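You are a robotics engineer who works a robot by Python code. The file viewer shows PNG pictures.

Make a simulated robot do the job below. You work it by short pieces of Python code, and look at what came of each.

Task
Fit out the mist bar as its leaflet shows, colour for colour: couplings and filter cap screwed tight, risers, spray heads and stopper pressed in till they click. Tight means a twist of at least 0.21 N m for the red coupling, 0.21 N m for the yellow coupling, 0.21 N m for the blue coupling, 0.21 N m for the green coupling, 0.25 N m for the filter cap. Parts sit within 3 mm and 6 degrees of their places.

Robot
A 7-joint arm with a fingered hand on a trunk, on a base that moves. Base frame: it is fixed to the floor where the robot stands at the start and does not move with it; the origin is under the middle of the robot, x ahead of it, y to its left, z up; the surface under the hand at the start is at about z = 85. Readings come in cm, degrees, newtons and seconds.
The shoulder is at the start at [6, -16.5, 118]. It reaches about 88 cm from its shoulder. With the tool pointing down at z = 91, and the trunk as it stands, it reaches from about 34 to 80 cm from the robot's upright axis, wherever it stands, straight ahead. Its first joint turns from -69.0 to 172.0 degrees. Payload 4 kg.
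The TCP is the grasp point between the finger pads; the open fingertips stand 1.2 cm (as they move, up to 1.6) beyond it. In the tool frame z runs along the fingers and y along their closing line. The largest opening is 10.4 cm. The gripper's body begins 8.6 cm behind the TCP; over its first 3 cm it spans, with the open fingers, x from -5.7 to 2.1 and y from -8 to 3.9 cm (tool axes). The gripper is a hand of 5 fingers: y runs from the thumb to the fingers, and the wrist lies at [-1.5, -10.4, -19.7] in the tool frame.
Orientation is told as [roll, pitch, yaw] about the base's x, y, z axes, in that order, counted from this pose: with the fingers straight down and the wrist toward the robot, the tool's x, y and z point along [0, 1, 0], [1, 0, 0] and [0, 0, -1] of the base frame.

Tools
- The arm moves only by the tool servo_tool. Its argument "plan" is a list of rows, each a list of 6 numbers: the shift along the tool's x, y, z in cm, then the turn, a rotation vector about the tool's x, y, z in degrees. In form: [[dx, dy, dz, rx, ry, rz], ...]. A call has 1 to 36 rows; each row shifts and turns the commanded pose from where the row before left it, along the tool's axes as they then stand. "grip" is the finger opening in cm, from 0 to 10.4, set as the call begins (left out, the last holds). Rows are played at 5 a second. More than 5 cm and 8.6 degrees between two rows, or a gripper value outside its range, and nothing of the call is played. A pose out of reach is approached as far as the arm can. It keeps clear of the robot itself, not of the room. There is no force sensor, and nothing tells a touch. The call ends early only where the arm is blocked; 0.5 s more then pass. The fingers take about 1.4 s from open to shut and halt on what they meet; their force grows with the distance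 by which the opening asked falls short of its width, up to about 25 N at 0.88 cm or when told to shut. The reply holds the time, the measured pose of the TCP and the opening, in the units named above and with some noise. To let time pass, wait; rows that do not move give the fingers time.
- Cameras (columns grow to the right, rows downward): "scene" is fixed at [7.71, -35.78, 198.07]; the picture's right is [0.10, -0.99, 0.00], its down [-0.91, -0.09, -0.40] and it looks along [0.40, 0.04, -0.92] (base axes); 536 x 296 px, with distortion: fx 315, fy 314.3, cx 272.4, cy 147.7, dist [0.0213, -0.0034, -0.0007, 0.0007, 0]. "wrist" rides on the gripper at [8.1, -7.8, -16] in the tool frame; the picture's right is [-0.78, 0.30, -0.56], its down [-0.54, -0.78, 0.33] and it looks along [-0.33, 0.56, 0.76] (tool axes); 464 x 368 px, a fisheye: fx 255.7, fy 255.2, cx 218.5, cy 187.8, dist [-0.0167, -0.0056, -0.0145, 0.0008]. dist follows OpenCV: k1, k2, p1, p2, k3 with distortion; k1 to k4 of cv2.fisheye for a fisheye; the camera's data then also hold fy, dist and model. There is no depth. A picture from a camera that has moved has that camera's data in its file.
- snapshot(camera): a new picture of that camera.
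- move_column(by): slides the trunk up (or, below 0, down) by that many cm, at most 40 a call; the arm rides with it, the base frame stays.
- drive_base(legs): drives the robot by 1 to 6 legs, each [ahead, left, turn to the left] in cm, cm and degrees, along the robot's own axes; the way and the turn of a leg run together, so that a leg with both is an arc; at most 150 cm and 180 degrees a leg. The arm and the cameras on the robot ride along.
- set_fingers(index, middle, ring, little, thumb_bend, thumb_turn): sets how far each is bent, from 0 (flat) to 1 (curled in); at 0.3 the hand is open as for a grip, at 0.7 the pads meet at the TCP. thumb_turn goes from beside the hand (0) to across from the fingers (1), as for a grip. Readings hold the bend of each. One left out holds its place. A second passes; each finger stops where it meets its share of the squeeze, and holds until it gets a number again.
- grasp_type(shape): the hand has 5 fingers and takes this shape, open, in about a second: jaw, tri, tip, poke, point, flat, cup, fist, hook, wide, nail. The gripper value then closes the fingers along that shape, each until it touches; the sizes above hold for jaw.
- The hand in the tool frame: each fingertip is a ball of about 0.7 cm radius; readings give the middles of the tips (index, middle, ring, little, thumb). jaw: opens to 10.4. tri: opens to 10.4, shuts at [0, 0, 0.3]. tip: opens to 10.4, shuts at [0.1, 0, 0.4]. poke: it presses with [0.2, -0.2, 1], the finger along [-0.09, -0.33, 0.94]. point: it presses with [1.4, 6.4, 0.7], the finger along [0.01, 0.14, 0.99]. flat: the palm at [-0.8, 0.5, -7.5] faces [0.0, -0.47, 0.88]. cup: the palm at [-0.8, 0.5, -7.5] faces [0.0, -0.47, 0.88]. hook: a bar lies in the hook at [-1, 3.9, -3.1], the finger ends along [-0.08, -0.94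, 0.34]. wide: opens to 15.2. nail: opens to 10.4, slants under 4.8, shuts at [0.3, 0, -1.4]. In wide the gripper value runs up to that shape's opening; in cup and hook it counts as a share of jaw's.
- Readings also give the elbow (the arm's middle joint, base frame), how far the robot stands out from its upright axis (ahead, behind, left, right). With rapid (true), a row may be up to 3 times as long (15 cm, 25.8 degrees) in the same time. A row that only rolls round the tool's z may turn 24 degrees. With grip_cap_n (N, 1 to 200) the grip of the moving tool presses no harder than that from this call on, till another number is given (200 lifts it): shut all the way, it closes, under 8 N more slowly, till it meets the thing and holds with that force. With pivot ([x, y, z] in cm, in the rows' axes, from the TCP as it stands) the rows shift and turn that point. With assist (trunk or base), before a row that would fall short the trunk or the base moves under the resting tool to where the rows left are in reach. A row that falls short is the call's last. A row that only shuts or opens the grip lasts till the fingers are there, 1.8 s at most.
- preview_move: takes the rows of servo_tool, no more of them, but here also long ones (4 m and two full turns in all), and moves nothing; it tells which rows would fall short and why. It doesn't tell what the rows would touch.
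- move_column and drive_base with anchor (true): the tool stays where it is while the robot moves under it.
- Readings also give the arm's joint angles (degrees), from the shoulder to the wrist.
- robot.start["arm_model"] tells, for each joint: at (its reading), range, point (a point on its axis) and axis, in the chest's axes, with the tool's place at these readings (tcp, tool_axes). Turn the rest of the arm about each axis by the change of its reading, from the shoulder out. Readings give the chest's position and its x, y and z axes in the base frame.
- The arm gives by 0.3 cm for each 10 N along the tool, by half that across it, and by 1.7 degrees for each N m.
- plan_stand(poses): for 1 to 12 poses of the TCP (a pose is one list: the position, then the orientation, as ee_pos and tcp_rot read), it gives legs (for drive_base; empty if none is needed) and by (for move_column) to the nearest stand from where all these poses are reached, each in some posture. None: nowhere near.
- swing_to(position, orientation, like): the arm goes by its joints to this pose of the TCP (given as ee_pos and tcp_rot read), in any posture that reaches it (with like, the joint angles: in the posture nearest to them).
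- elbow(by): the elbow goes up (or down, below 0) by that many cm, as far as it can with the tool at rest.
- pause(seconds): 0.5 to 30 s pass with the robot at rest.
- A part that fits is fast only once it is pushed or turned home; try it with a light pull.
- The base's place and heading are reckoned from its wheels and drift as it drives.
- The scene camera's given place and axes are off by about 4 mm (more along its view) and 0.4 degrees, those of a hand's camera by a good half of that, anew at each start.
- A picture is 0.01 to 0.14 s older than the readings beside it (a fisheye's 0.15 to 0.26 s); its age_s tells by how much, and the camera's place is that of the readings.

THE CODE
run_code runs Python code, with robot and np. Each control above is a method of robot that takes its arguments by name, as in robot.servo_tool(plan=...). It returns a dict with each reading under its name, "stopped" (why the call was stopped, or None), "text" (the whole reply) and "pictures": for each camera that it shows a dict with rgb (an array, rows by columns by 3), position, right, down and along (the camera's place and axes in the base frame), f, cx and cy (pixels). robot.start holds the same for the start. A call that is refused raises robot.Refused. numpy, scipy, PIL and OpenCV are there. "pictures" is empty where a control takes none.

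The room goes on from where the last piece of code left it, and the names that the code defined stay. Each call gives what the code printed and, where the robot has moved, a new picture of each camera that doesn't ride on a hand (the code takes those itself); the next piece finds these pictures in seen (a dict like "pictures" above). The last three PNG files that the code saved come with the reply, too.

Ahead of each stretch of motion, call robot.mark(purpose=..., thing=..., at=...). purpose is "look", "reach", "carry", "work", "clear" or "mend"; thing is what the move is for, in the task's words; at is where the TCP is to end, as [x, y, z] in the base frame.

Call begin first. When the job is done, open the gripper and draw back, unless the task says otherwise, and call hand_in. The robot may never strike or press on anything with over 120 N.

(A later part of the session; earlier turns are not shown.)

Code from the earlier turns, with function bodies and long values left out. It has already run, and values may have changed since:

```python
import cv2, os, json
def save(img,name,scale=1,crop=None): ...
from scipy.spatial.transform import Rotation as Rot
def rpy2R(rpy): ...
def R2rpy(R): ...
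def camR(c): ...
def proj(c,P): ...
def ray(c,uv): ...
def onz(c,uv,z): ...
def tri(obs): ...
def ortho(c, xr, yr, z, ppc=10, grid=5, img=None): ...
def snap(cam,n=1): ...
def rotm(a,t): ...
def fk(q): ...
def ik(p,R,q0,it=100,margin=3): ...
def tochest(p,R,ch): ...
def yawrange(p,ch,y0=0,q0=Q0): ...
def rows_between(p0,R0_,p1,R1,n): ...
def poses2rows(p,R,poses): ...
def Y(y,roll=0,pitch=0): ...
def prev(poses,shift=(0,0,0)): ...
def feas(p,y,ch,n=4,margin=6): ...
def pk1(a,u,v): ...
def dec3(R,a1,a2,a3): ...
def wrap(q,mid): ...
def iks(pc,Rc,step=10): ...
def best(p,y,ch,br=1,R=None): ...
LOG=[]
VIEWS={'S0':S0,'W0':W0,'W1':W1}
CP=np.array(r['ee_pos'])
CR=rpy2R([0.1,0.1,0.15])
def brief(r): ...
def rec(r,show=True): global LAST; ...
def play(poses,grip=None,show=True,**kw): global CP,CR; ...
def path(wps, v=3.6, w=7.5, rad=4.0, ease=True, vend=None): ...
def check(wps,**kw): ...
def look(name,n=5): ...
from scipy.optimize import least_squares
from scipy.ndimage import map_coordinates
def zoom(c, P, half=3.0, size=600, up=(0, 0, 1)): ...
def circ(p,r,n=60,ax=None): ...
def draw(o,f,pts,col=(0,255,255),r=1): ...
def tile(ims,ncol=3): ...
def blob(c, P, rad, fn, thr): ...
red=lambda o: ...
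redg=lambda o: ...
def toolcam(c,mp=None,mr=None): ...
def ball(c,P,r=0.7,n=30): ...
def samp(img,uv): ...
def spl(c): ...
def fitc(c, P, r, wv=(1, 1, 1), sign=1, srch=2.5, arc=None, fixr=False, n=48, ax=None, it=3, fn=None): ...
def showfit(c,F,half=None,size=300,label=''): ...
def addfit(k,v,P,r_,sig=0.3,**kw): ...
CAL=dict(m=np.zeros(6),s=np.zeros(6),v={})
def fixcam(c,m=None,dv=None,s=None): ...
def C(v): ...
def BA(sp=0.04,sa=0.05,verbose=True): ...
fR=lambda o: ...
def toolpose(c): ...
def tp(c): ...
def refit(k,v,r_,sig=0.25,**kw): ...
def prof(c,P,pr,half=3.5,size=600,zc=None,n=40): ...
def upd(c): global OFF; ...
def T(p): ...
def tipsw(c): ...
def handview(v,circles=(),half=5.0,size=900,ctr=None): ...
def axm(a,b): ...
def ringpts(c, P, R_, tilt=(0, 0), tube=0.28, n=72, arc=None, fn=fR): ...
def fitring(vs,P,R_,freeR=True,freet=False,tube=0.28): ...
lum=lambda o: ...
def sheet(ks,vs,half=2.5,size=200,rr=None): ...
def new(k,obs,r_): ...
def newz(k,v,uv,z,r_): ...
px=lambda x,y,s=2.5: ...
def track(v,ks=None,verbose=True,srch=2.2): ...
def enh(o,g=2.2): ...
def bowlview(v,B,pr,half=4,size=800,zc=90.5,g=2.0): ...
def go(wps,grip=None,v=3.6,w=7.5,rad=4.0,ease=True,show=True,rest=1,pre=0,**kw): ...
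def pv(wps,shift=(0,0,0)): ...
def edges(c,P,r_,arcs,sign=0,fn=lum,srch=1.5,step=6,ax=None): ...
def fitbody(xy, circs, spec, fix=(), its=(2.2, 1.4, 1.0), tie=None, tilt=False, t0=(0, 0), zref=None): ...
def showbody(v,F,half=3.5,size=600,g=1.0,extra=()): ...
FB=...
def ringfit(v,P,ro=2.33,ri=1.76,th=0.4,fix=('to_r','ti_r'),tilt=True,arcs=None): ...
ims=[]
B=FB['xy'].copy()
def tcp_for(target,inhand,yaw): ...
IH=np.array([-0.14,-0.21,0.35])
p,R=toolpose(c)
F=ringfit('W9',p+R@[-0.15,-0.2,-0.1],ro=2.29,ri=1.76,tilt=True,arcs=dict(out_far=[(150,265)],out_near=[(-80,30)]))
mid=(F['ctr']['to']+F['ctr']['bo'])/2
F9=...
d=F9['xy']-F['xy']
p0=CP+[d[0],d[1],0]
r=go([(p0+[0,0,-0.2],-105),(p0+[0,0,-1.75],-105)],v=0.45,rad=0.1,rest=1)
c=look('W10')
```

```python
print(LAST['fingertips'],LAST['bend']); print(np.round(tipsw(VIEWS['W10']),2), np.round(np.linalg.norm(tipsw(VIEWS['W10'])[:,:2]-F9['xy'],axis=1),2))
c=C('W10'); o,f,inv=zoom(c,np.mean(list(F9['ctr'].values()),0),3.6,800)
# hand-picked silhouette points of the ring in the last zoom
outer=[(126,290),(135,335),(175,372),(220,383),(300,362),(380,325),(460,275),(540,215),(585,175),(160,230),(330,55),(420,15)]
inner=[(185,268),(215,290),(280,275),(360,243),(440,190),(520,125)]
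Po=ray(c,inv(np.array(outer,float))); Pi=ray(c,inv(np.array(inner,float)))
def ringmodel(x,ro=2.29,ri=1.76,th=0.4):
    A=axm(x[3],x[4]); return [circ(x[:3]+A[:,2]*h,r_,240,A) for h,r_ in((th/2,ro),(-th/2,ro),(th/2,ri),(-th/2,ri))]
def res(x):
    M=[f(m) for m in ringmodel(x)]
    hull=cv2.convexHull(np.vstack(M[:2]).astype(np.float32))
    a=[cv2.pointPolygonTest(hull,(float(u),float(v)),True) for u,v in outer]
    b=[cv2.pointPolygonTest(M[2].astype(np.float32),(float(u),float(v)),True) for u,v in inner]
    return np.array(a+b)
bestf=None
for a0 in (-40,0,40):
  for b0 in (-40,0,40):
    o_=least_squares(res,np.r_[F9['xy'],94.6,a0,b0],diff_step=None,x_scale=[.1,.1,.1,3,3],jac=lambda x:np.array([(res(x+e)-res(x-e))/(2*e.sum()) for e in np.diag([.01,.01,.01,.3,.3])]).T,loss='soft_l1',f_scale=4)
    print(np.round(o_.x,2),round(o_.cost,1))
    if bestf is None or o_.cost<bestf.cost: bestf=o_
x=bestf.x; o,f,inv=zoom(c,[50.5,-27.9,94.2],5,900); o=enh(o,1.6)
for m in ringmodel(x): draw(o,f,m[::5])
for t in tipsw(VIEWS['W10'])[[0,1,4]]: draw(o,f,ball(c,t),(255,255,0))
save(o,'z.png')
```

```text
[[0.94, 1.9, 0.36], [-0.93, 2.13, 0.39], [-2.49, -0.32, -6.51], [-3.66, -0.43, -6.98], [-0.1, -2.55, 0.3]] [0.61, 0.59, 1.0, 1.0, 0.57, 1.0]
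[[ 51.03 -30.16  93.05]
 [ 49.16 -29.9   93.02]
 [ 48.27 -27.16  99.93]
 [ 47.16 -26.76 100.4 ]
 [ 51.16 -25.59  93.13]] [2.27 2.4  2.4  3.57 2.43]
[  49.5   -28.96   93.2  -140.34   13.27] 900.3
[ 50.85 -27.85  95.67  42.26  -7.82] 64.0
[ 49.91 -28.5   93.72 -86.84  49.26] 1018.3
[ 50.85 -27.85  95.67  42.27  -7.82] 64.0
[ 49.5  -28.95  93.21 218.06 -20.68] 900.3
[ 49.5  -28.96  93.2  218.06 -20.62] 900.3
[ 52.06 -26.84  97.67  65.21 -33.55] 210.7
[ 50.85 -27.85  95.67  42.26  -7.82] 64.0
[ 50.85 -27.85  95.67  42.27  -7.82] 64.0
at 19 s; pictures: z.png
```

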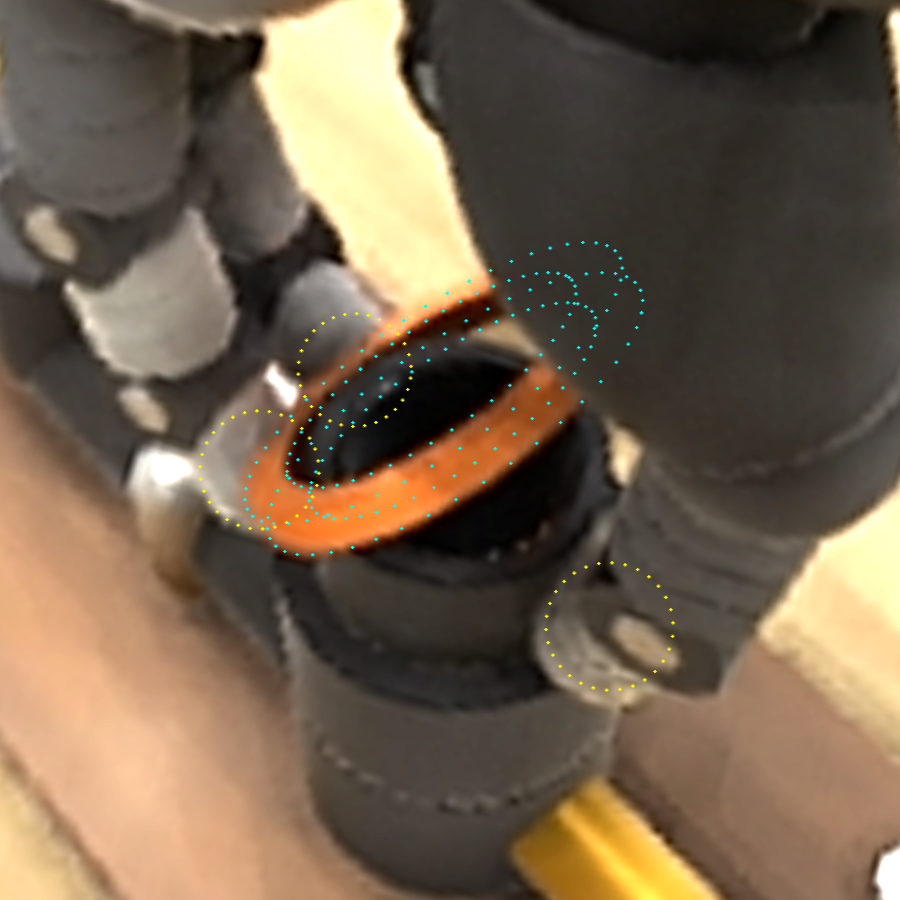

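```python
robot.mark(purpose='mend',thing='orange seal ring cocked on the filter neck',at=[50.6,-28.1,93.5])
r=play([(CP+[0,0,0.35],CR)]*4,grip=4.8); print(r['fingertips'])
c=look('W11'); print(tp(c))
o,f,inv=zoom(C('W11'),[50.5,-27.9,93.5],4.5,900); save(enh(o,1.6),'z.png')
```

```text
t 19.8 pos [50.58, -28.11, 93.33] rot [-0.1, 0.3, -104.8] w 4.81 stopped None | meas-cmd [ 0.    0.23 -0.05] [0.32 0.02 0.2 ]
[[0.95, 3.04, 0.38], [-0.94, 3.1, 0.4], [-2.49, -0.68, -5.93], [-3.8, -0.76, -6.49], [0.02, -3.25, 0.34]]
tool by camera [ 50.56 -28.15  93.34] [-6.0000e-02  1.2000e-01 -1.0472e+02] | minus cmd [-0.01  0.19 -0.04] [0.14 0.03 0.28]
at 20 s; pictures: scene, z.png
```

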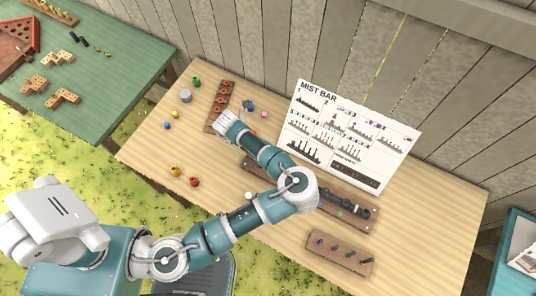

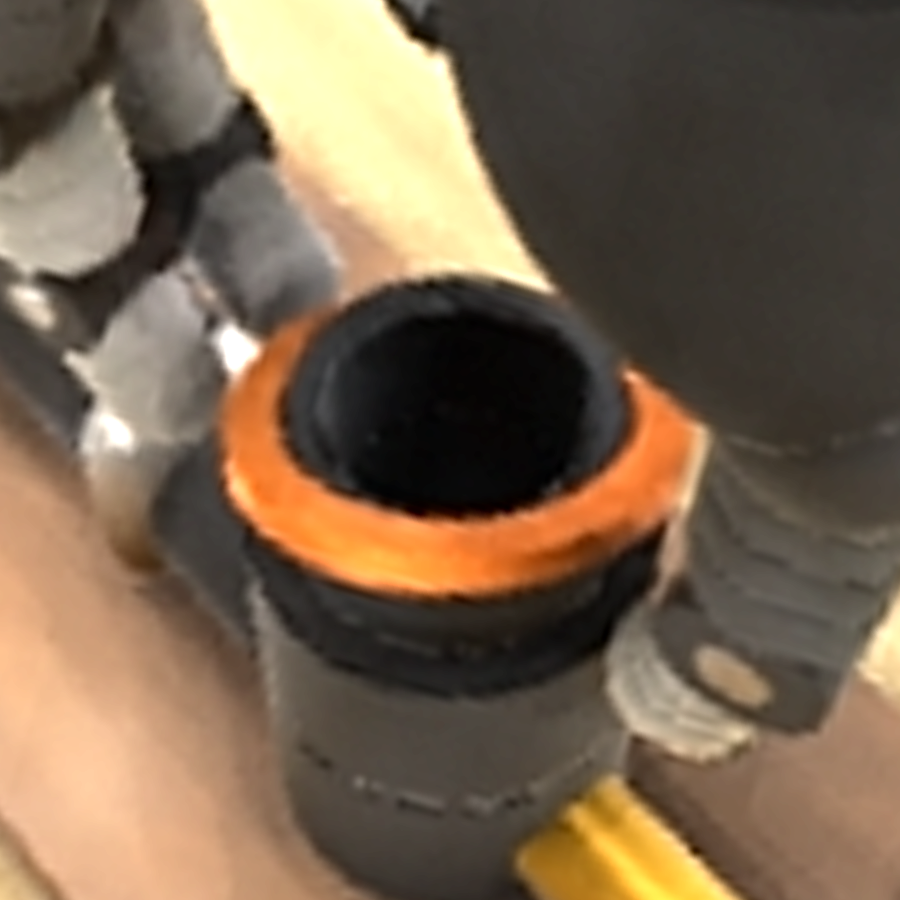

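```python
c=look('W11b'); print(np.std(c['rgb'].astype(float)-VIEWS['W11']['rgb']),c['position'],VIEWS['W11']['position'])
c=C('W11b'); o,f,inv=zoom(c,[50.5,-27.9,93.5],4.5,900)
outer=[(222,440),(232,395),(262,350),(310,318),(228,500),(270,550),(340,583),(430,597),(520,588),(600,560),(660,525),(660,385)]
inner=[(285,430),(300,470),(350,500),(420,517),(490,515),(560,495),(615,455),(634,415)]
x=np.r_[F9['xy'],93.7,12,-5]
J=lambda x:np.array([(res(x+e)-res(x-e))/(2*e.sum()) for e in np.diag([.01,.01,.01,.3,.3])]).T
res0=res
res=lambda x:np.r_[res0(x),(x[:2]-F9['xy'])*40]
o_=least_squares(res,x,x_scale=[.1,.1,.1,3,3],jac=J,loss='soft_l1',f_scale=4); x=o_.x; print(np.round(x,2),o_.cost)
M=ringmodel(x); i=M[1][:,2].argmax(); print('highest bottom edge',M[1][i],'inner',M[3][i],'lowest',M[1][M[1][:,2].argmin()],'heading',np.degrees(np.arctan2(*(M[1][i]-x[:3])[1::-1])))
o=enh(o,1.6)
for m in M: draw(o,f,m[::6])
draw(o,f,circ(F9['ctr']['top'],1.7),(255,0,255)); draw(o,f,circ(F9['ctr']['sh'],2.21),(255,0,255))
save(o,'z.png')
```

```text
0.7184463502299929 [ 60.39 -22.7  109.35] [ 60.39 -22.7  109.35]
[ 50.45 -27.89  93.8    9.39 -16.64] 195.81734819349813
highest bottom edge [ 52.37765947 -26.77038846  94.36306925] inner [ 51.9440992  -27.02103251  94.18956693] lowest [ 48.63104434 -28.93633139  92.86374728] heading 30.015172834977456
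at 20 s; pictures: z.png
```

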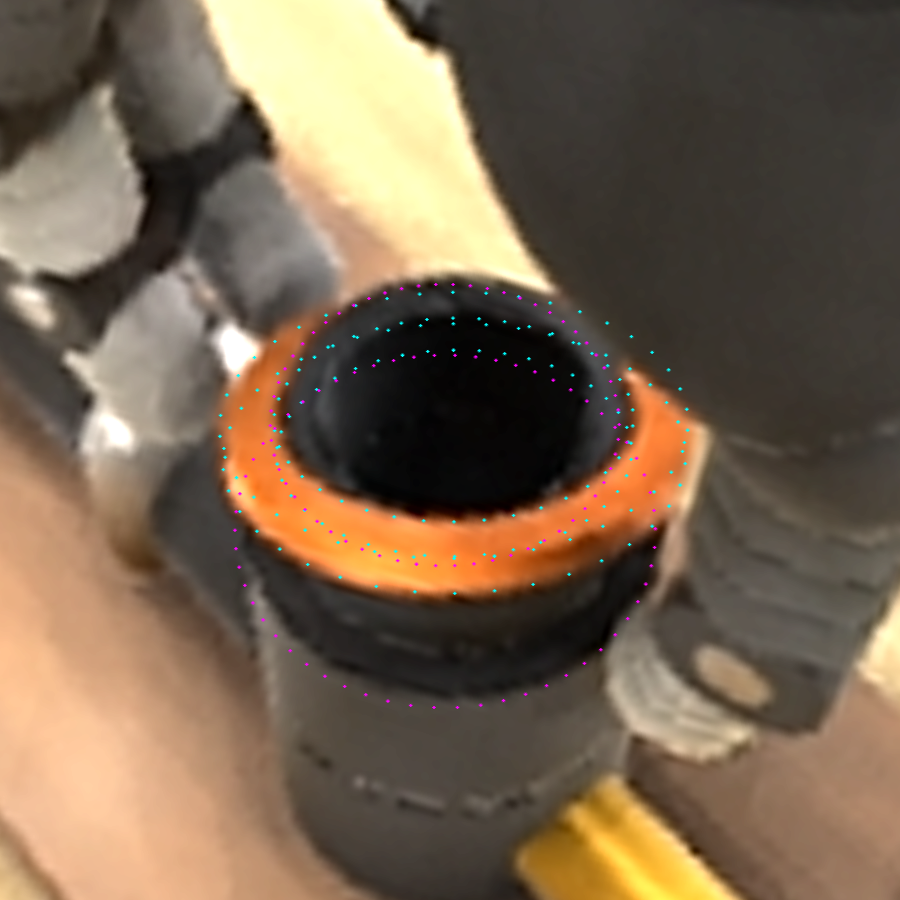

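```python
OFF=np.array([0.03,0.19,0.03]); B=np.array([50.5,-27.9])
TH=np.array([-0.05,-3.78,0.3]); u=np.array([np.cos(np.radians(33)),np.sin(np.radians(33))])
def thumb_at(rad,z,yaw=-115): return T(tcp_for(np.r_[B+u*rad,z],TH,yaw))
r=go([(CP+[0,0,3.2],-107),(thumb_at(2.1,96.1),-115)],grip=6.0,v=1.5,rad=0.8,pre=1,rest=1)
c=look('W12'); print(tp(c)); tw=tipsw(c); print(np.round(tw[4],2),np.linalg.norm(tw[4,:2]-B))
o,f,inv=zoom(C('W12'),[50.5,-27.9,94],4.5,700); o=enh(o,1.6); draw(o,f,ball(C('W12'),tw[4],0.78),(255,255,0)); save(o,'z.png')
```

```text
t 21.7 pos [50.66, -30.31, 96.39] rot [-0.1, 0.2, -114.9] w 5.81 stopped None | meas-cmd [-0.02  0.08  0.02] [0.22 0.01 0.1 ]
tool by camera [ 50.54 -30.29  96.24] [-1.7000e-01  1.1000e-01 -1.1491e+02] | minus cmd [-0.14  0.11 -0.13] [0.17 0.1  0.09]
[ 52.12 -26.78  95.96] 1.9667010722984053
at 22 s; pictures: scene, z.png
```

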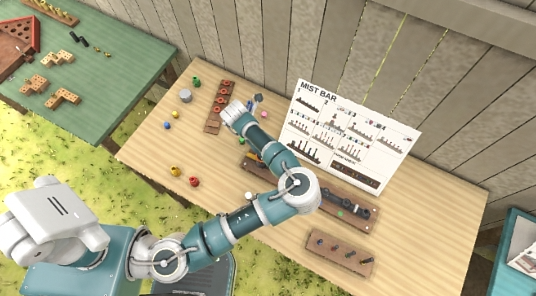

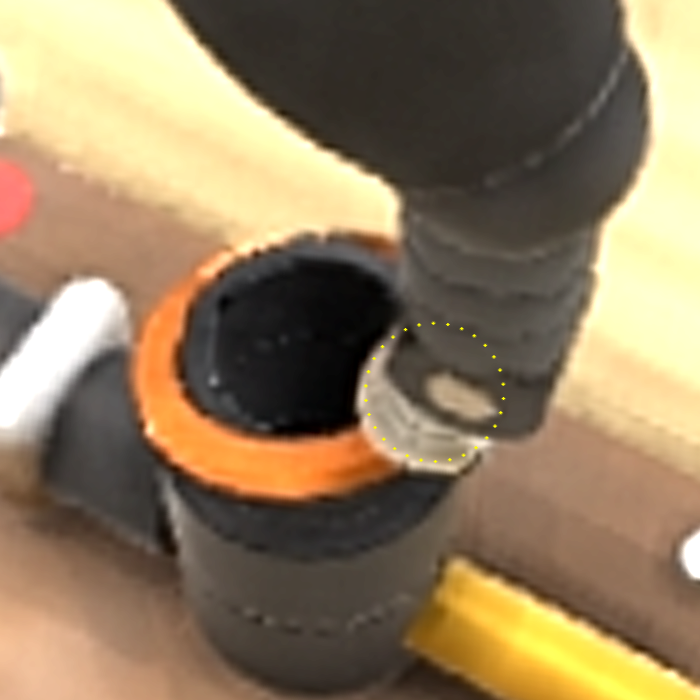

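```python
r=rec(robot.pause(seconds=0.5))
c=look('W13'); print(tp(c)); tw=tipsw(c); print(np.round(tw[4],2),np.linalg.norm(tw[4,:2]-B)); track('W13',srch=3)
o,f,inv=zoom(C('W13'),[50.5,-27.9,94],4.5,700); o=enh(o,1.6); draw(o,f,ball(C('W13'),tw[4],0.78),(255,255,0)); draw(o,f,circ([50.5,-27.9,94.06],1.7)); draw(o,f,circ([50.5,-27.9,92.24],2.21)); save(o,'z.png')
```

```text
t 22.2 pos [50.66, -30.27, 96.4] rot [0.0, 0.2, -114.8] w 5.81 stopped None | meas-cmd [-0.02  0.12  0.03] [ 0.18 -0.08  0.2 ]
tool by camera [ 50.73 -30.04  96.34] [-8.0000e-02  1.4000e-01 -1.1481e+02] | minus cmd [ 0.05  0.36 -0.03] [0.16 0.01 0.19]
[ 52.31 -26.53  96.06] 2.2645951420743833
W13 sc1(2.4) sc2(2.1) hR(2.0) dR(1.3)
at 22 s; pictures: scene, z.png
```

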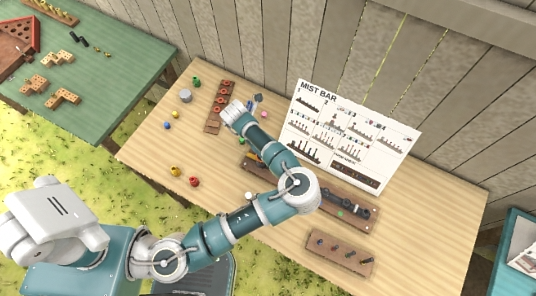

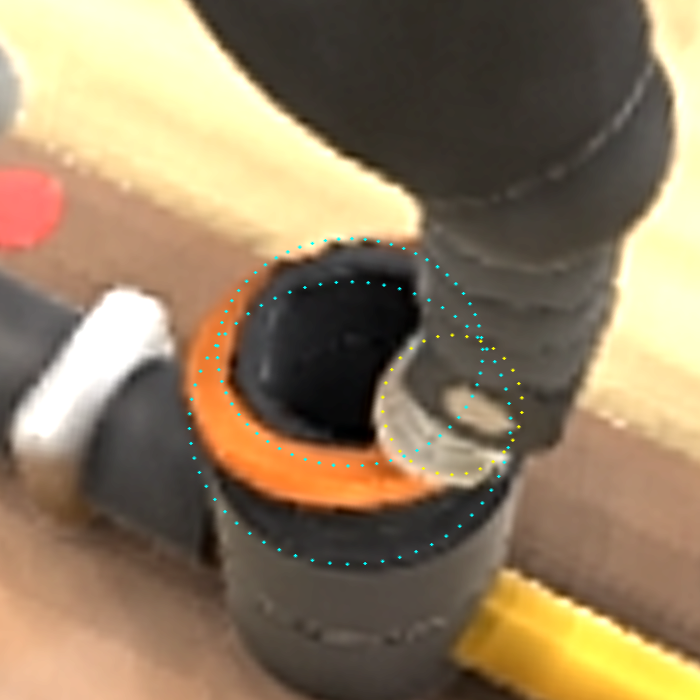

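```python
r=go([(thumb_at(2.15,95.45),-115),(thumb_at(2.4,94.95),-115),(thumb_at(2.62,94.2),-115)],v=0.4,rad=0.2,rest=3)
c=look('W14'); print(tp(c)); tw=tipsw(c); print(np.round(tw[4],2),np.linalg.norm(tw[4,:2]-B)); track('W14',srch=3)
o,f,inv=zoom(C('W14'),[50.5,-27.9,93],4.5,700); o=enh(o,1.6); draw(o,f,circ([50.5,-27.9,94.06],1.7)); draw(o,f,circ([50.5,-27.9,92.24],2.21)); save(o,'z.png')
```

```text
t 24.6 pos [51.07, -29.99, 94.66] rot [0.0, 0.2, -114.8] w 5.82 stopped None | meas-cmd [-0.05  0.12  0.19] [ 0.18 -0.08  0.2 ]
tool by camera [ 51.14 -29.89  94.4 ] [-5.000e-02  1.100e-01 -1.148e+02] | minus cmd [ 0.03  0.22 -0.07] [0.13 0.   0.2 ]
[ 52.78 -26.29  94.15] 2.7920206816297637
W14 sc1(1.3) sc2(1.0) hR(0.4)
at 25 s; pictures: scene, z.png
```

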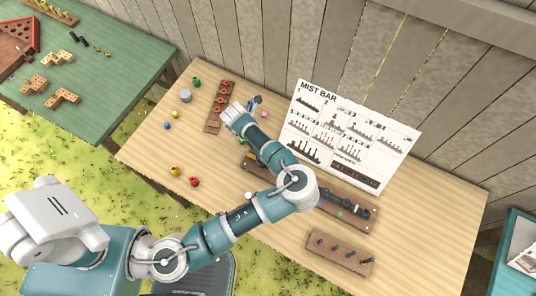

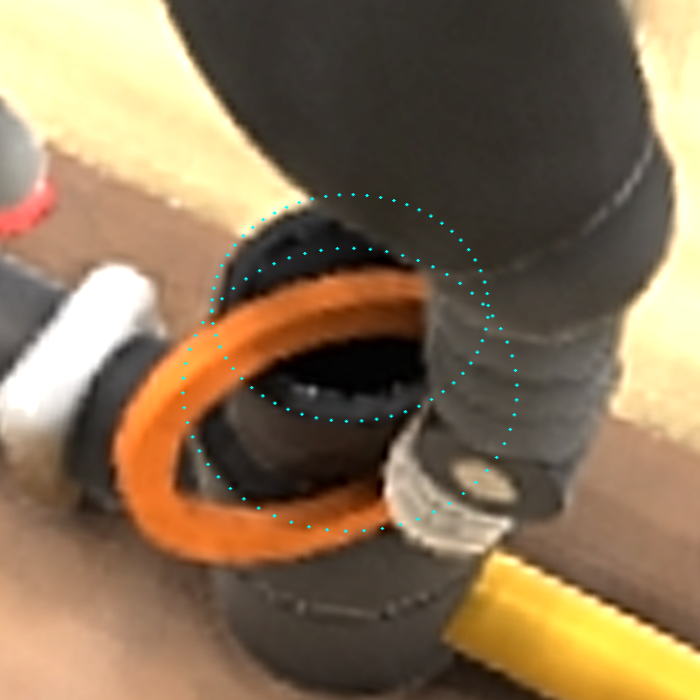

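```python
VIEWS['S3']=snap('scene',8); c=look('W14b',8); c=C('W14b'); o,f,inv=zoom(c,[50.5,-27.9,93],4.5,700)
print(LAST['fingertips'],LAST['bend'])
outer=[(425,272),(370,268),(300,280),(230,315),(170,365),(125,425),(115,465),(130,515),(175,550),(235,565),(300,557),(370,530)]
inner=[(420,335),(360,338),(300,358),(240,392),(195,435),(178,475),(200,497),(250,502),(310,497),(370,482)]
def res(x):
    M=[f(m) for m in ringmodel(x,2.3,1.78)]
    hull=cv2.convexHull(np.vstack(M[:2]).astype(np.float32))
    a=[cv2.pointPolygonTest(hull,(float(u),float(v)),True) for u,v in outer]
    b=[min(cv2.pointPolygonTest(M[2].astype(np.float32),(float(u),float(v)),True),cv2.pointPolygonTest(M[3].astype(np.float32),(float(u),float(v)),True)) for u,v in inner]
    return np.array(a+b)
J=lambda x:np.array([(res(x+e)-res(x-e))/(2*e.sum()) for e in np.diag([.01,.01,.01,.3,.3])]).T
sols=[]
for a0 in (-70,-35,0,35,70):
  for b0 in (-70,-35,0,35,70):
    o_=least_squares(res,np.r_[52,-27.5,94.5,a0,b0],x_scale=[.1,.1,.1,3,3],jac=J,loss='soft_l1',f_scale=4,max_nfev=60)
    n_=axm(*o_.x[3:])[:,2]; n_=n_*np.sign(n_[2])
    if o_.cost<300 and not any(np.linalg.norm(n_-s[1])<0.05 for s in sols): sols.append((o_.x,n_,o_.cost))
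ims=[]
for x,n_,cost in sols:
    M=ringmodel(x,2.3,1.78); mid=(M[0]+M[1]+M[2]+M[3])/4
    print(np.round(x[:3],2),'normal',np.round(n_,2),'cost',round(cost),'low',np.round(mid[mid[:,2].argmin()],2),'high',np.round(mid[mid[:,2].argmax()],2))
    for v in('W14b','S3'):
        o,f2,_=zoom(C(v),[51,-27.9,93.5],5,600); o=enh(o,1.5)
        for m in M[:2]: draw(o,f2,m[::8])
        ims.append(o)
save(tile(ims[:6],2),'z.png'); save(VIEWS['W14b']['rgb'],'w.png',2.5)
```

```text
[[0.9, 3.75, 0.4], [-0.88, 3.68, 0.32], [-2.52, -0.71, -5.55], [-3.61, -0.88, -6.32], [-0.02, -3.95, 0.26]] [0.47, 0.47, 0.95, 0.96, 0.49, 0.99]
[ 52.94 -27.85  95.55] normal [-0.36 -0.36  0.86] cost 288 low [ 51.69 -29.08  94.51] high [ 54.19 -26.63  96.6 ]
[ 53.16 -27.73  95.57] normal [0.89 0.45 0.03] cost 71 low [ 53.21 -27.7   93.53] high [ 53.12 -27.76  97.61]
at 25 s; pictures: z.png, w.png
```

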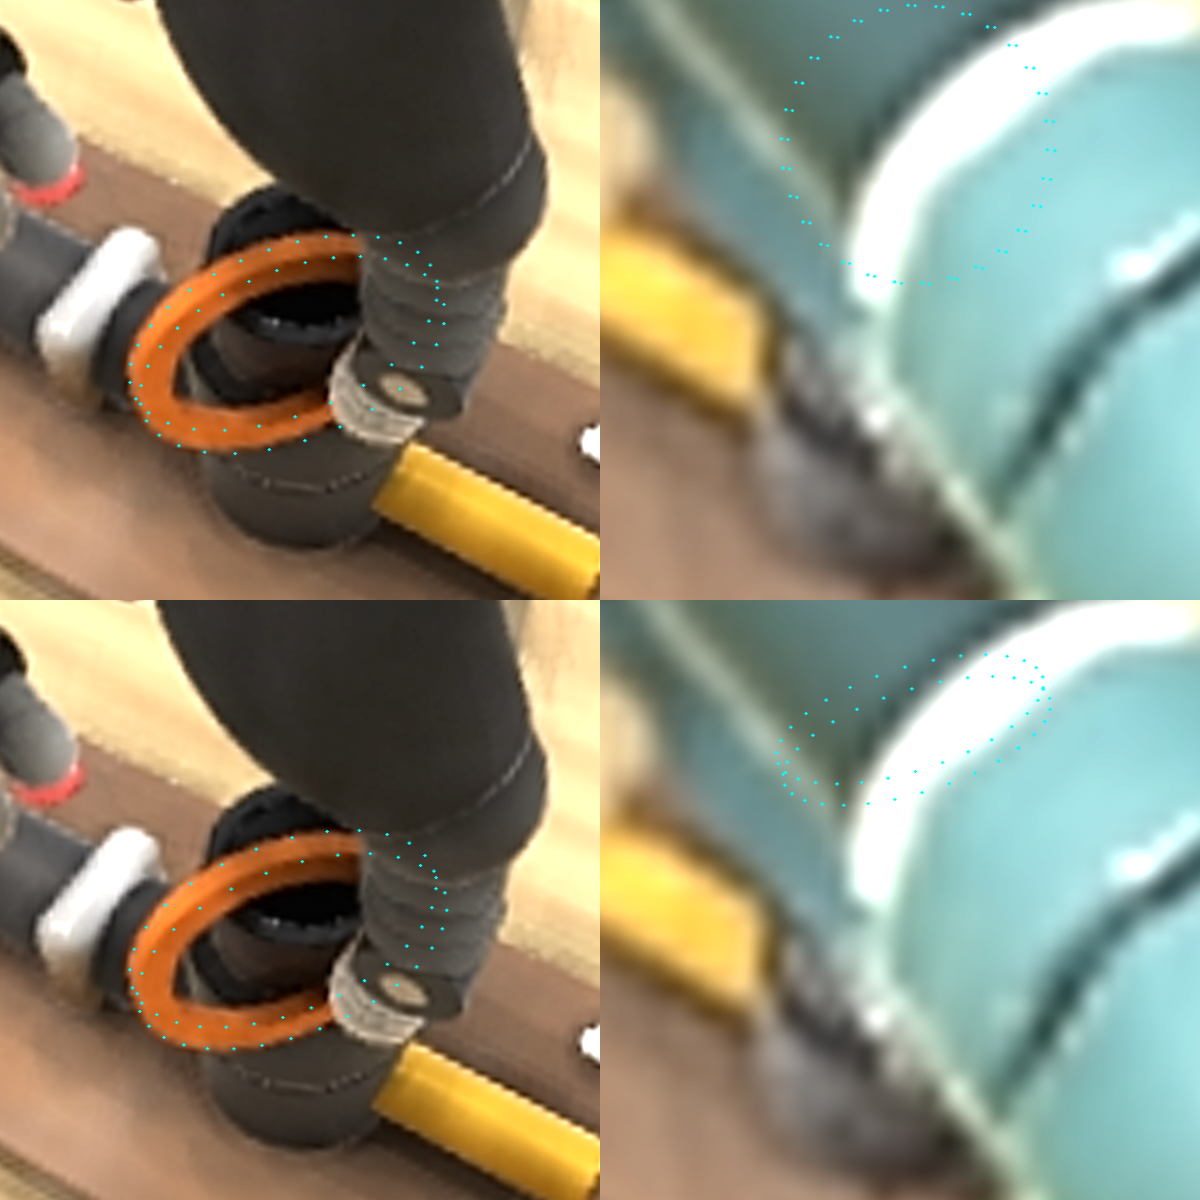

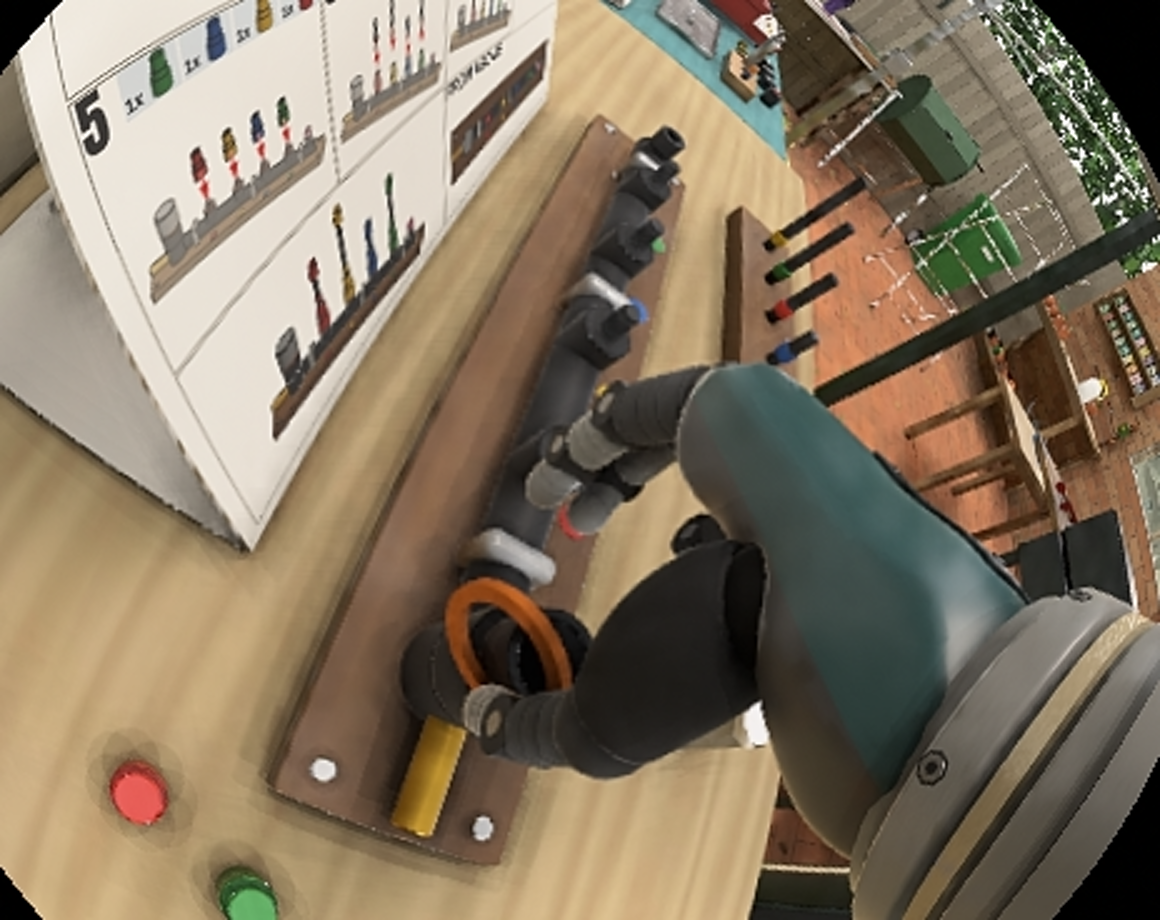

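```python
print([ (l['r']['t'],l['r']['fingertips'][4],l['r']['bend'][4]) for l in LOG[-4:]])
track('W14b',srch=3); BA(sp=0.09,sa=0.07,verbose=False); print({v:np.round(CAL['v'][v],2) for v in ['W8','W9','W13','W14','W14b']},np.round(CAL['m'],2))
c=C('W14b'); SZ=1000; o,f,inv=zoom(c,[52.3,-27.8,94.4],3.2,SZ)
oo=o.astype(float); val=oo[...,0]-0.6*oo[...,1]-0.4*oo[...,2]
def silh(x,f,n=180):
    M=[f(m) for m in ringmodel(x,2.3,1.78)]
    hull=cv2.convexHull(np.vstack(M[:2]).astype(np.float32)).reshape(-1,2)
    ok,inter=cv2.intersectConvexConvex(cv2.convexHull(M[2].astype(np.float32)),cv2.convexHull(M[3].astype(np.float32)))
    return hull,(inter.reshape(-1,2) if ok>0 else None)
Rch=cv2.GaussianBlur(oo[...,0]-0.25*oo[...,2],(0,0),2)
def sil_edges(x,sr):
    out=[]
    for k,poly in enumerate(silh(x,f)):
        d=np.r_[0,np.cumsum(np.linalg.norm(np.diff(np.vstack([poly,poly[:1]]),axis=0),axis=1))]; u=np.arange(0,d[-1],14); pp=np.vstack([poly,poly[:1]])
        g=lambda u:np.c_[np.interp(u%d[-1],d,pp[:,0]),np.interp(u%d[-1],d,pp[:,1])]
        Q=g(u); Tn=g(u+8)-g(u-8); N=np.c_[Tn[:,1],-Tn[:,0]]; N/=np.linalg.norm(N,axis=1)[:,None]; N*=np.sign(((Q-poly.mean(0))*N).sum(1))[:,None]*(1 if k==0 else -1)
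        s=np.arange(-sr-6,sr+6.1,1.0); P_=Q[:,None]+s[None,:,None]*N[:,None]; v=map_coordinates(Rch,[P_[...,1],P_[...,0]],order=1); gr=v[:,:-12]-v[:,12:]
        j=gr.argmax(1); E=Q+s[6:-6][j][:,None]*N; inside=map_coordinates(val,[(E-14*N)[:,1],(E-14*N)[:,0]],order=1)
        ok=(gr.max(1)>14)&(j>0)&(j<gr.shape[1]-1)&(inside>35)&(E[:,0]<XM(E[:,1])); out.append(E[ok])
    return out
XM=lambda y:np.where(y<520,640,590)
def fitsil(x,extra=lambda x:[]):
    for sr in (40,25,15,12):
        Eo,Ei=sil_edges(x,sr)
        def res(x):
            h,i=silh(x,f); return np.r_[[cv2.pointPolygonTest(h,tuple(map(float,e)),True) for e in Eo],[cv2.pointPolygonTest(i,tuple(map(float,e)),True) for e in Ei],extra(x)]
        J=lambda x:np.array([(res(x+e)-res(x-e))/(2*e.sum()) for e in np.diag([.01,.01,.01,.3,.3])]).T
        o_=least_squares(res,x,x_scale=[.1,.1,.1,3,3],jac=J,loss='soft_l1',f_scale=4); x=o_.x
    n_=axm(*x[3:])[:,2]; n_=n_*np.sign(n_[0]); rel=x[:2]-B; nh=n_[:2]/np.linalg.norm(n_[:2])
    print(np.round(x[:3],2),'normal',np.round(n_,2),'heading %.0f plane dist %.2f s %.2f'%(np.degrees(np.arctan2(n_[1],n_[0])),rel@nh,rel@[nh[1],-nh[0]]),'cost',round(o_.cost),len(Eo),len(Ei))
    im=enh(o,1.5)
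    for poly in silh(x,f): cv2.polylines(im,[poly.astype(np.int32)],True,(0,255,255),1)
    for e in np.vstack([Eo,Ei]): cv2.circle(im,tuple(int(a) for a in e),2,(255,255,255),-1)
    draw(im,f,circ([B[0],B[1],94.06],1.7),(255,0,255)); draw(im,f,circ([B[0],B[1],92.24],2.21),(255,0,255))
    return x,im
x0=sols[1][0].copy()
xa,ia=fitsil(x0); x1=x0.copy(); x1[:3]=[52.57,-27.83,94.55]
xb,ib=fitsil(x1,lambda x:[(x[2]-94.54)*2000])
save(np.hstack([ia,ib]),'z.png',0.9)
```

```text
[(19.8, [0.02, -3.25, 0.34], 0.51), (21.7, [-0.04, -3.84, 0.29], 0.49), (22.2, [-0.04, -3.84, 0.29], 0.49), (24.6, [-0.02, -3.95, 0.26], 0.49)]
W14b sc1(1.3) sc2(1.0) hR(0.4)
{'W8': array([ 0.01, -0.02, -0.02, -0.  , -0.01, -0.04]), 'W9': array([-0.06,  0.07, -0.02,  0.02,  0.02,  0.01]), 'W13': array([-0.05, -0.16, -0.04, -0.03,  0.01,  0.01]), 'W14': array([ 0.02,  0.01,  0.04,  0.  , -0.  ,  0.  ]), 'W14b': array([ 0.02,  0.01,  0.04,  0.  , -0.  ,  0.  ])} [-0.11 -0.13  0.25 -0.1   0.04  0.01]
[ 52.73 -27.95  94.81] normal [0.89 0.46 0.07] heading 27 plane dist 1.96 s 1.07 cost 455 93 61
[ 52.58 -28.01  94.54] normal [0.88 0.46 0.08] heading 28 plane dist 1.80 s 1.06 cost 520 93 61
at 25 s; pictures: z.png
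```

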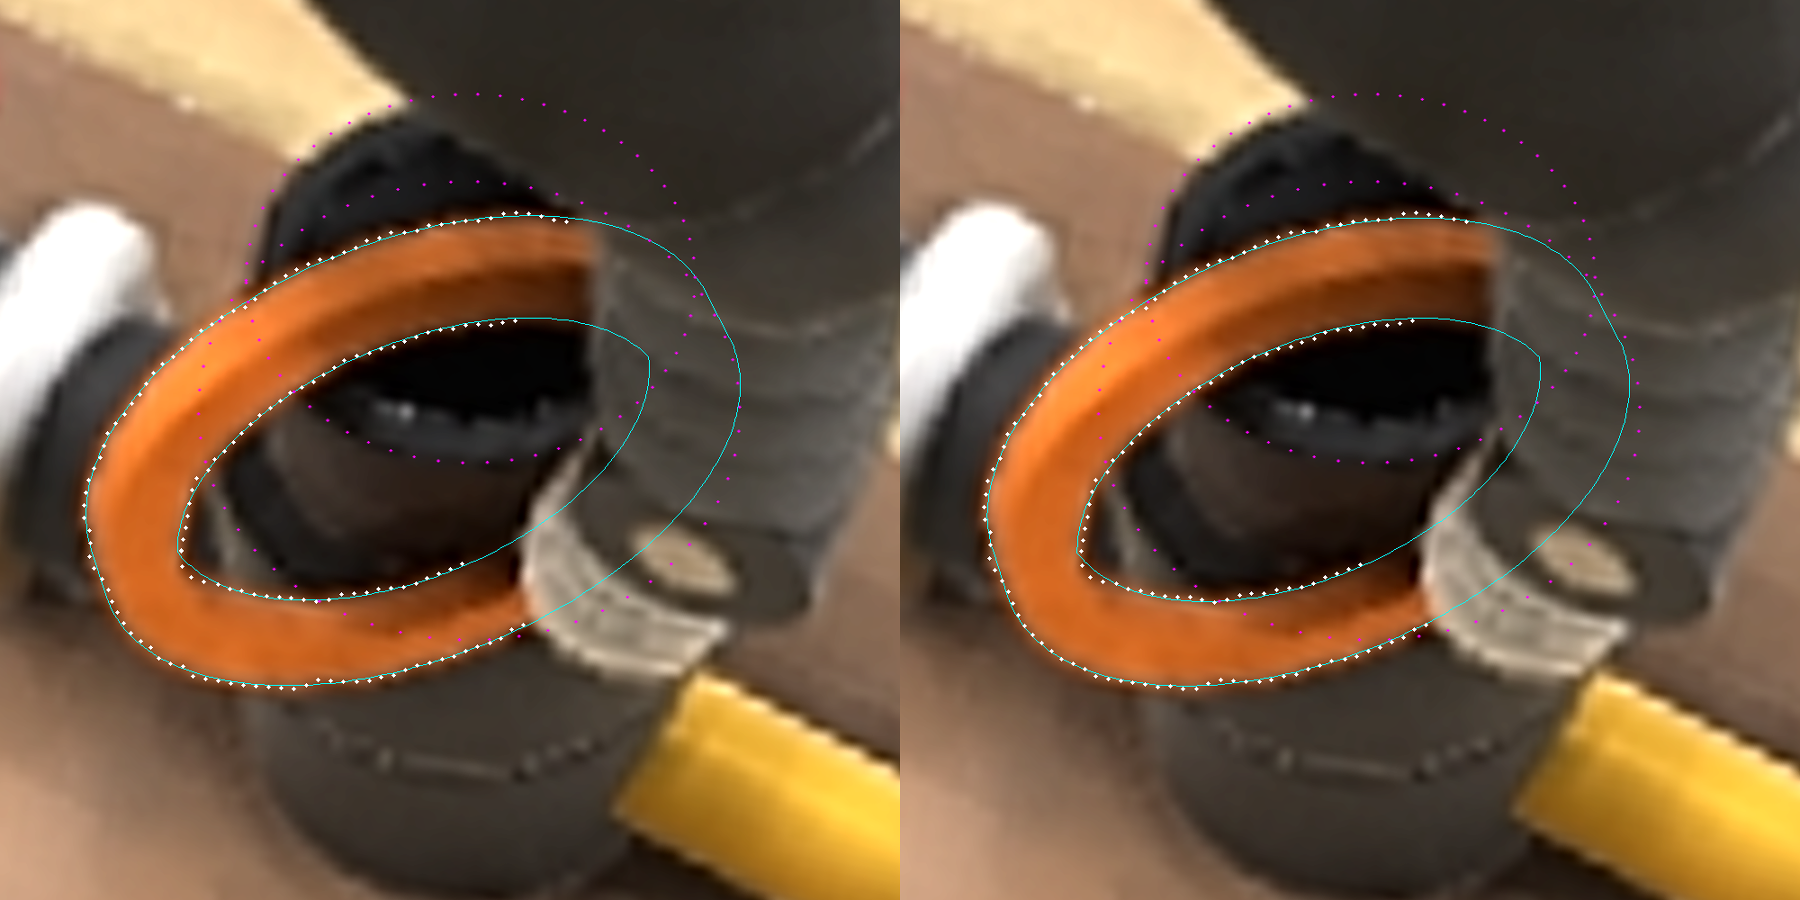

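```python
def rx(d): return Rot.from_euler('x',d,degrees=True).as_matrix()
THc=np.array([-0.02,-3.88,0.28]); tw0=CP+CR@THc; Rb=CR.copy()
ps=[]
for k in (1/3,2/3,1): 
    Rk=Rb@rx(-12*k); ps.append((tw0+[0,0,0.2*k]-Rk@THc,Rk))
Rt=ps[-1][1]; pe=ps[-1][0]
ps2=[(pe-Rt[:,1]*d,Rt) for d in np.linspace(0.25,3.0,12)]
print(robot.preview_move(plan=poses2rows(CP,CR,ps+ps2+[(ps2[-1][0]+[0,0,5],Rt)]))['text'])
r=play(ps+[ps[-1]]*3,grip=5.3,grip_cap_n=4); print(r['fingertips'],r['joint angles'])
c=look('W15'); print(tp(c)); tw=tipsw(c); print(np.round(tw[[0,1,4]],2),np.linalg.norm(tw[4,:2]-B))
o,f,inv=zoom(C('W15'),[51.5,-27.9,94],4.5,800); save(enh(o,1.5),'z.png')
```

```text
every row is in reach
fingertips at the last pose, as now bent (base frame): [[51.6, -30.8, 100.3], [50.0, -30.1, 100.3], [50.9, -24.4, 105.2], [50.0, -23.7, 105.8], [54.0, -23.7, 98.8]]
t 25.9 pos [51.16, -29.79, 95.54] rot [-0.1, -12.0, -114.8] w 5.33 stopped None | meas-cmd [-0.02  0.19  0.07] [0.04 0.09 0.18]
[[0.88, 3.37, 0.39], [-0.87, 3.39, 0.36], [-2.49, -0.75, -5.67], [-3.61, -0.88, -6.32], [0.06, -3.49, 0.33]] [109.6, 50.4, -125.4, 103.5, -96.4, 114.9, -17.7]
tool by camera [ 51.2  -29.74  95.61] [  -0.19  -11.96 -114.78] | minus cmd [0.03 0.24 0.14] [0.11 0.15 0.18]
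[[ 50.58 -33.17  95.92]
 [ 48.99 -32.45  95.96]
 [ 52.66 -26.73  94.56]] 2.4572233115059525
at 26 s; pictures: scene, z.png
```

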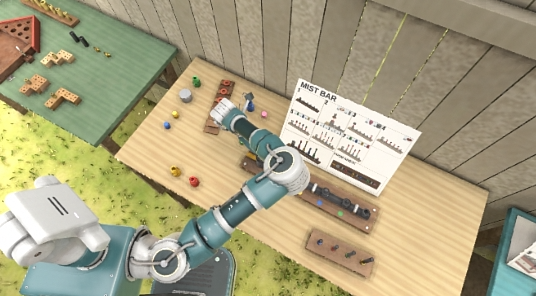

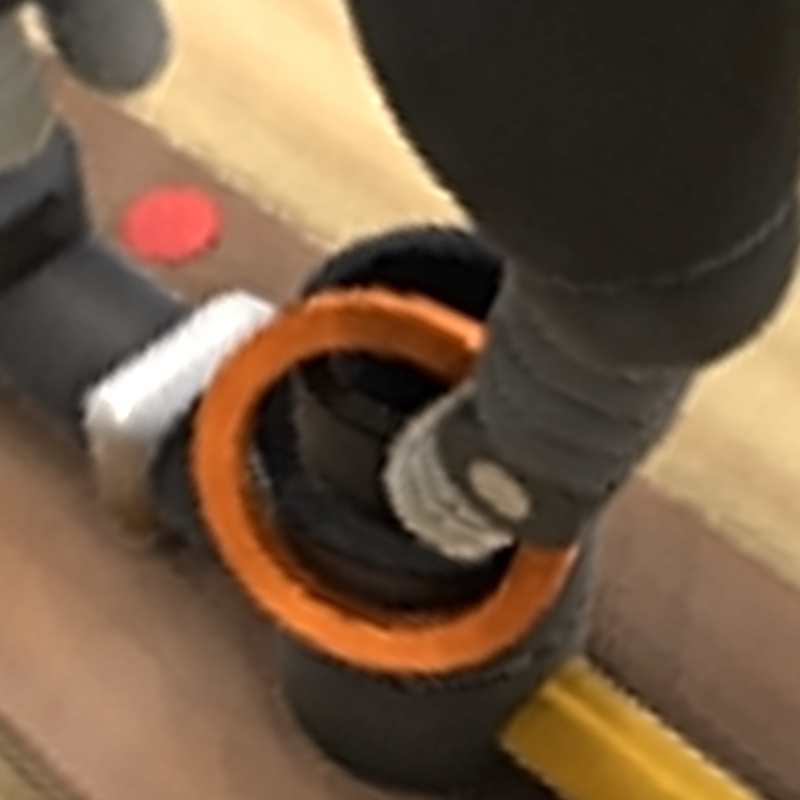

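```python
c=C('W15'); o,f,inv=zoom(c,[51.5,-27.9,94],4.5,800)
outer=[(485,325),(430,297),(370,287),(300,305),(235,355),(197,420),(192,480),(215,555),(270,622),(340,663),(420,674),(500,648),(555,595),(577,550)]
inner=[(450,380),(400,355),(340,350),(285,375),(250,425),(245,480),(275,550),(330,603),(400,625),(470,610),(510,560)]
def res(x):
    h,i=silh(x,f)
    return np.array([cv2.pointPolygonTest(h,(float(u),float(v)),True) for u,v in outer]+[cv2.pointPolygonTest(i,(float(u),float(v)),True) if i is not None else 99 for u,v in inner])
J=lambda x:np.array([(res(x+e)-res(x-e))/(2*e.sum()) for e in np.diag([.01,.01,.01,.3,.3])]).T
sols=[]
for a0 in (-60,-30,0,30):
  for b0 in (-20,20,60):
    o_=least_squares(res,np.r_[53,-27,93.5,a0,b0],x_scale=[.1,.1,.1,3,3],jac=J,loss='soft_l1',f_scale=4,max_nfev=60)
    n_=axm(*o_.x[3:])[:,2]; n_=n_*np.sign(n_[2])
    if o_.cost<400 and not any(np.linalg.norm(n_-s[1])<0.05 for s in sols): sols.append((o_.x,n_,o_.cost))
for x,n_,cost in sols:
    M=ringmodel(x,2.3,1.78); mid=(M[0]+M[1]+M[2]+M[3])/4; k=np.linalg.norm(mid-tw[4],axis=1).argmin(); rad=np.linalg.norm(mid[:,:2]-B,axis=1); k2=rad.argmin()
    print(np.round(x[:3],2),'normal',np.round(n_,2),'cost',round(cost),'low',np.round(mid[mid[:,2].argmin()],2),'high',np.round(mid[mid[:,2].argmax()],2),'near thumb',np.round(mid[k],2),round(np.linalg.norm(mid[k]-tw[4]),2),'innermost',np.round(mid[k2],2),round(rad[k2],2))
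save(VIEWS['W15']['rgb'],'w.png',2.5)
```

```text
[ 51.84 -27.87  92.96] normal [0.12 0.38 0.92] cost 107 low [ 52.42 -26.09  92.15] high [ 51.26 -29.65  93.76] near thumb [ 53.45 -26.8   92.31] 2.39 innermost [ 49.82 -27.97  93.26] 0.68
[ 52.04 -27.91  92.97] normal [ 0.87 -0.    0.49] cost 90 low [ 53.04 -27.91  91.2 ] high [ 51.03 -27.91  94.75] near thumb [ 51.37 -26.4   94.16] 1.39 innermost [ 51.03 -27.91  94.75] 0.53
at 26 s; pictures: w.png
```

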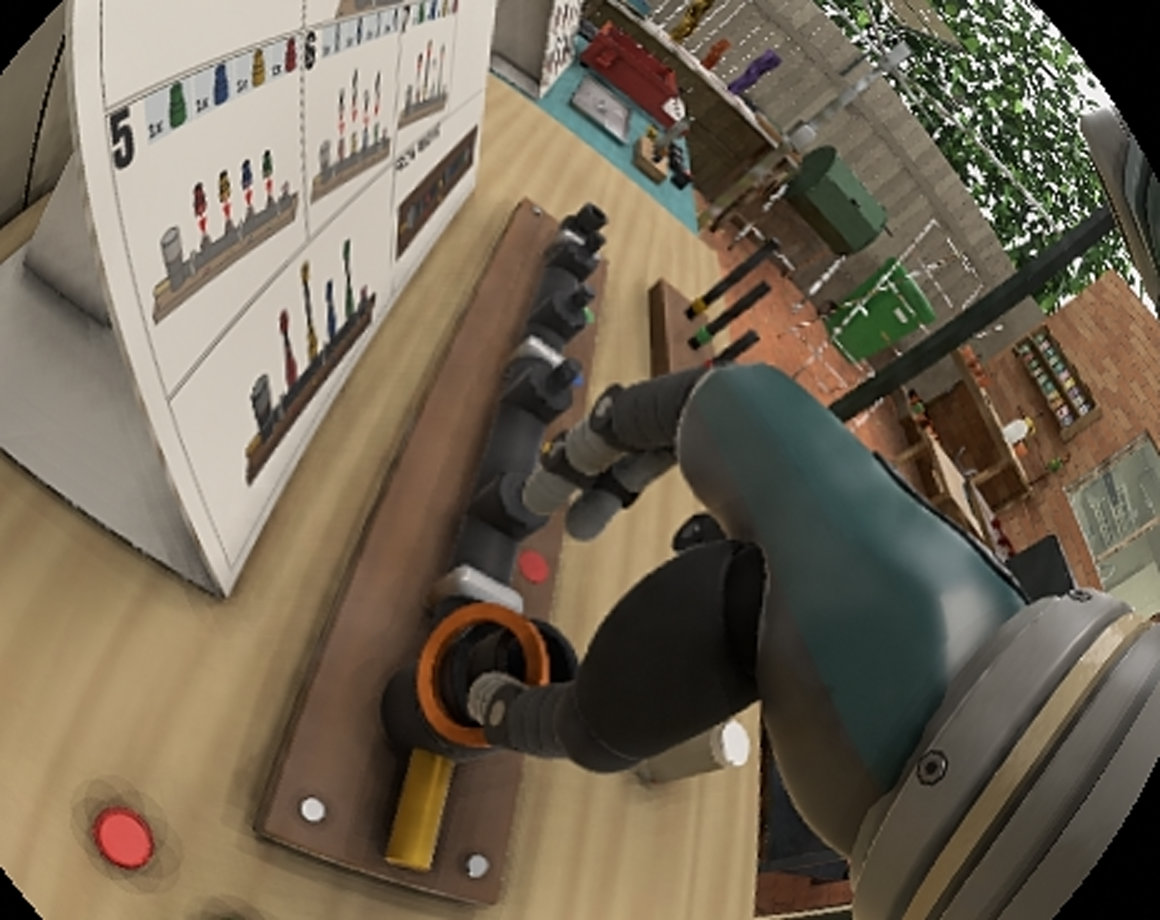

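```python
XR=sols[1][0].copy()
r=go([(CP+[1.3,0.3,1.0],[-0.1,-12,-115]),(T((52.1,-27.9,98.8)),-90)],v=1.5,rad=0.6,rest=1)
r=rec(robot.grasp_type(shape='tip')); print(r['fingertips'],r['bend'])
c=look('W16'); print(tp(c)); track('W16',srch=3)
o,f,inv=zoom(C('W16'),[51.5,-27.9,93.5],4,800); o=enh(o,1.5); o2=o.copy()
for m in ringmodel(XR,2.3,1.78): draw(o2,f,m[::8])
draw(o2,f,circ([B[0],B[1],94.06],1.7),(255,0,255)); draw(o2,f,circ([B[0],B[1],92.24],2.21),(255,0,255))
save(np.hstack([o,o2]),'z.png')
```

```text
t 27.4 pos [52.11, -27.78, 98.87] rot [-0.2, -0.2, -90.2] w 5.33 stopped None | meas-cmd [0.04 0.31 0.1 ] [-0.2  0.2 -0.2]
t 28.3 pos [52.1, -27.77, 98.84] rot [-0.2, -0.2, -90.3] w 9.07 stopped None | meas-cmd [0.03 0.32 0.07] [-0.2  0.2 -0.3]
[[-0.08, 5.6, 0.35], [-0.96, -0.35, -4.56], [-2.49, -0.75, -5.67], [-3.61, -0.88, -6.32], [0.04, -5.81, 0.19]] [0.33, 0.92, 0.95, 0.96, 0.35, 0.98]
tool by camera [ 51.98 -27.81  98.67] [ -0.25  -0.31 -90.15] | minus cmd [-0.09  0.28 -0.1 ] [-0.31  0.25 -0.15]
W16 sc1(1.3) sc2(1.3) hG(1.6) hR(1.3) dR(1.0) str(0.7)
at 31 s; pictures: scene, z.png
```

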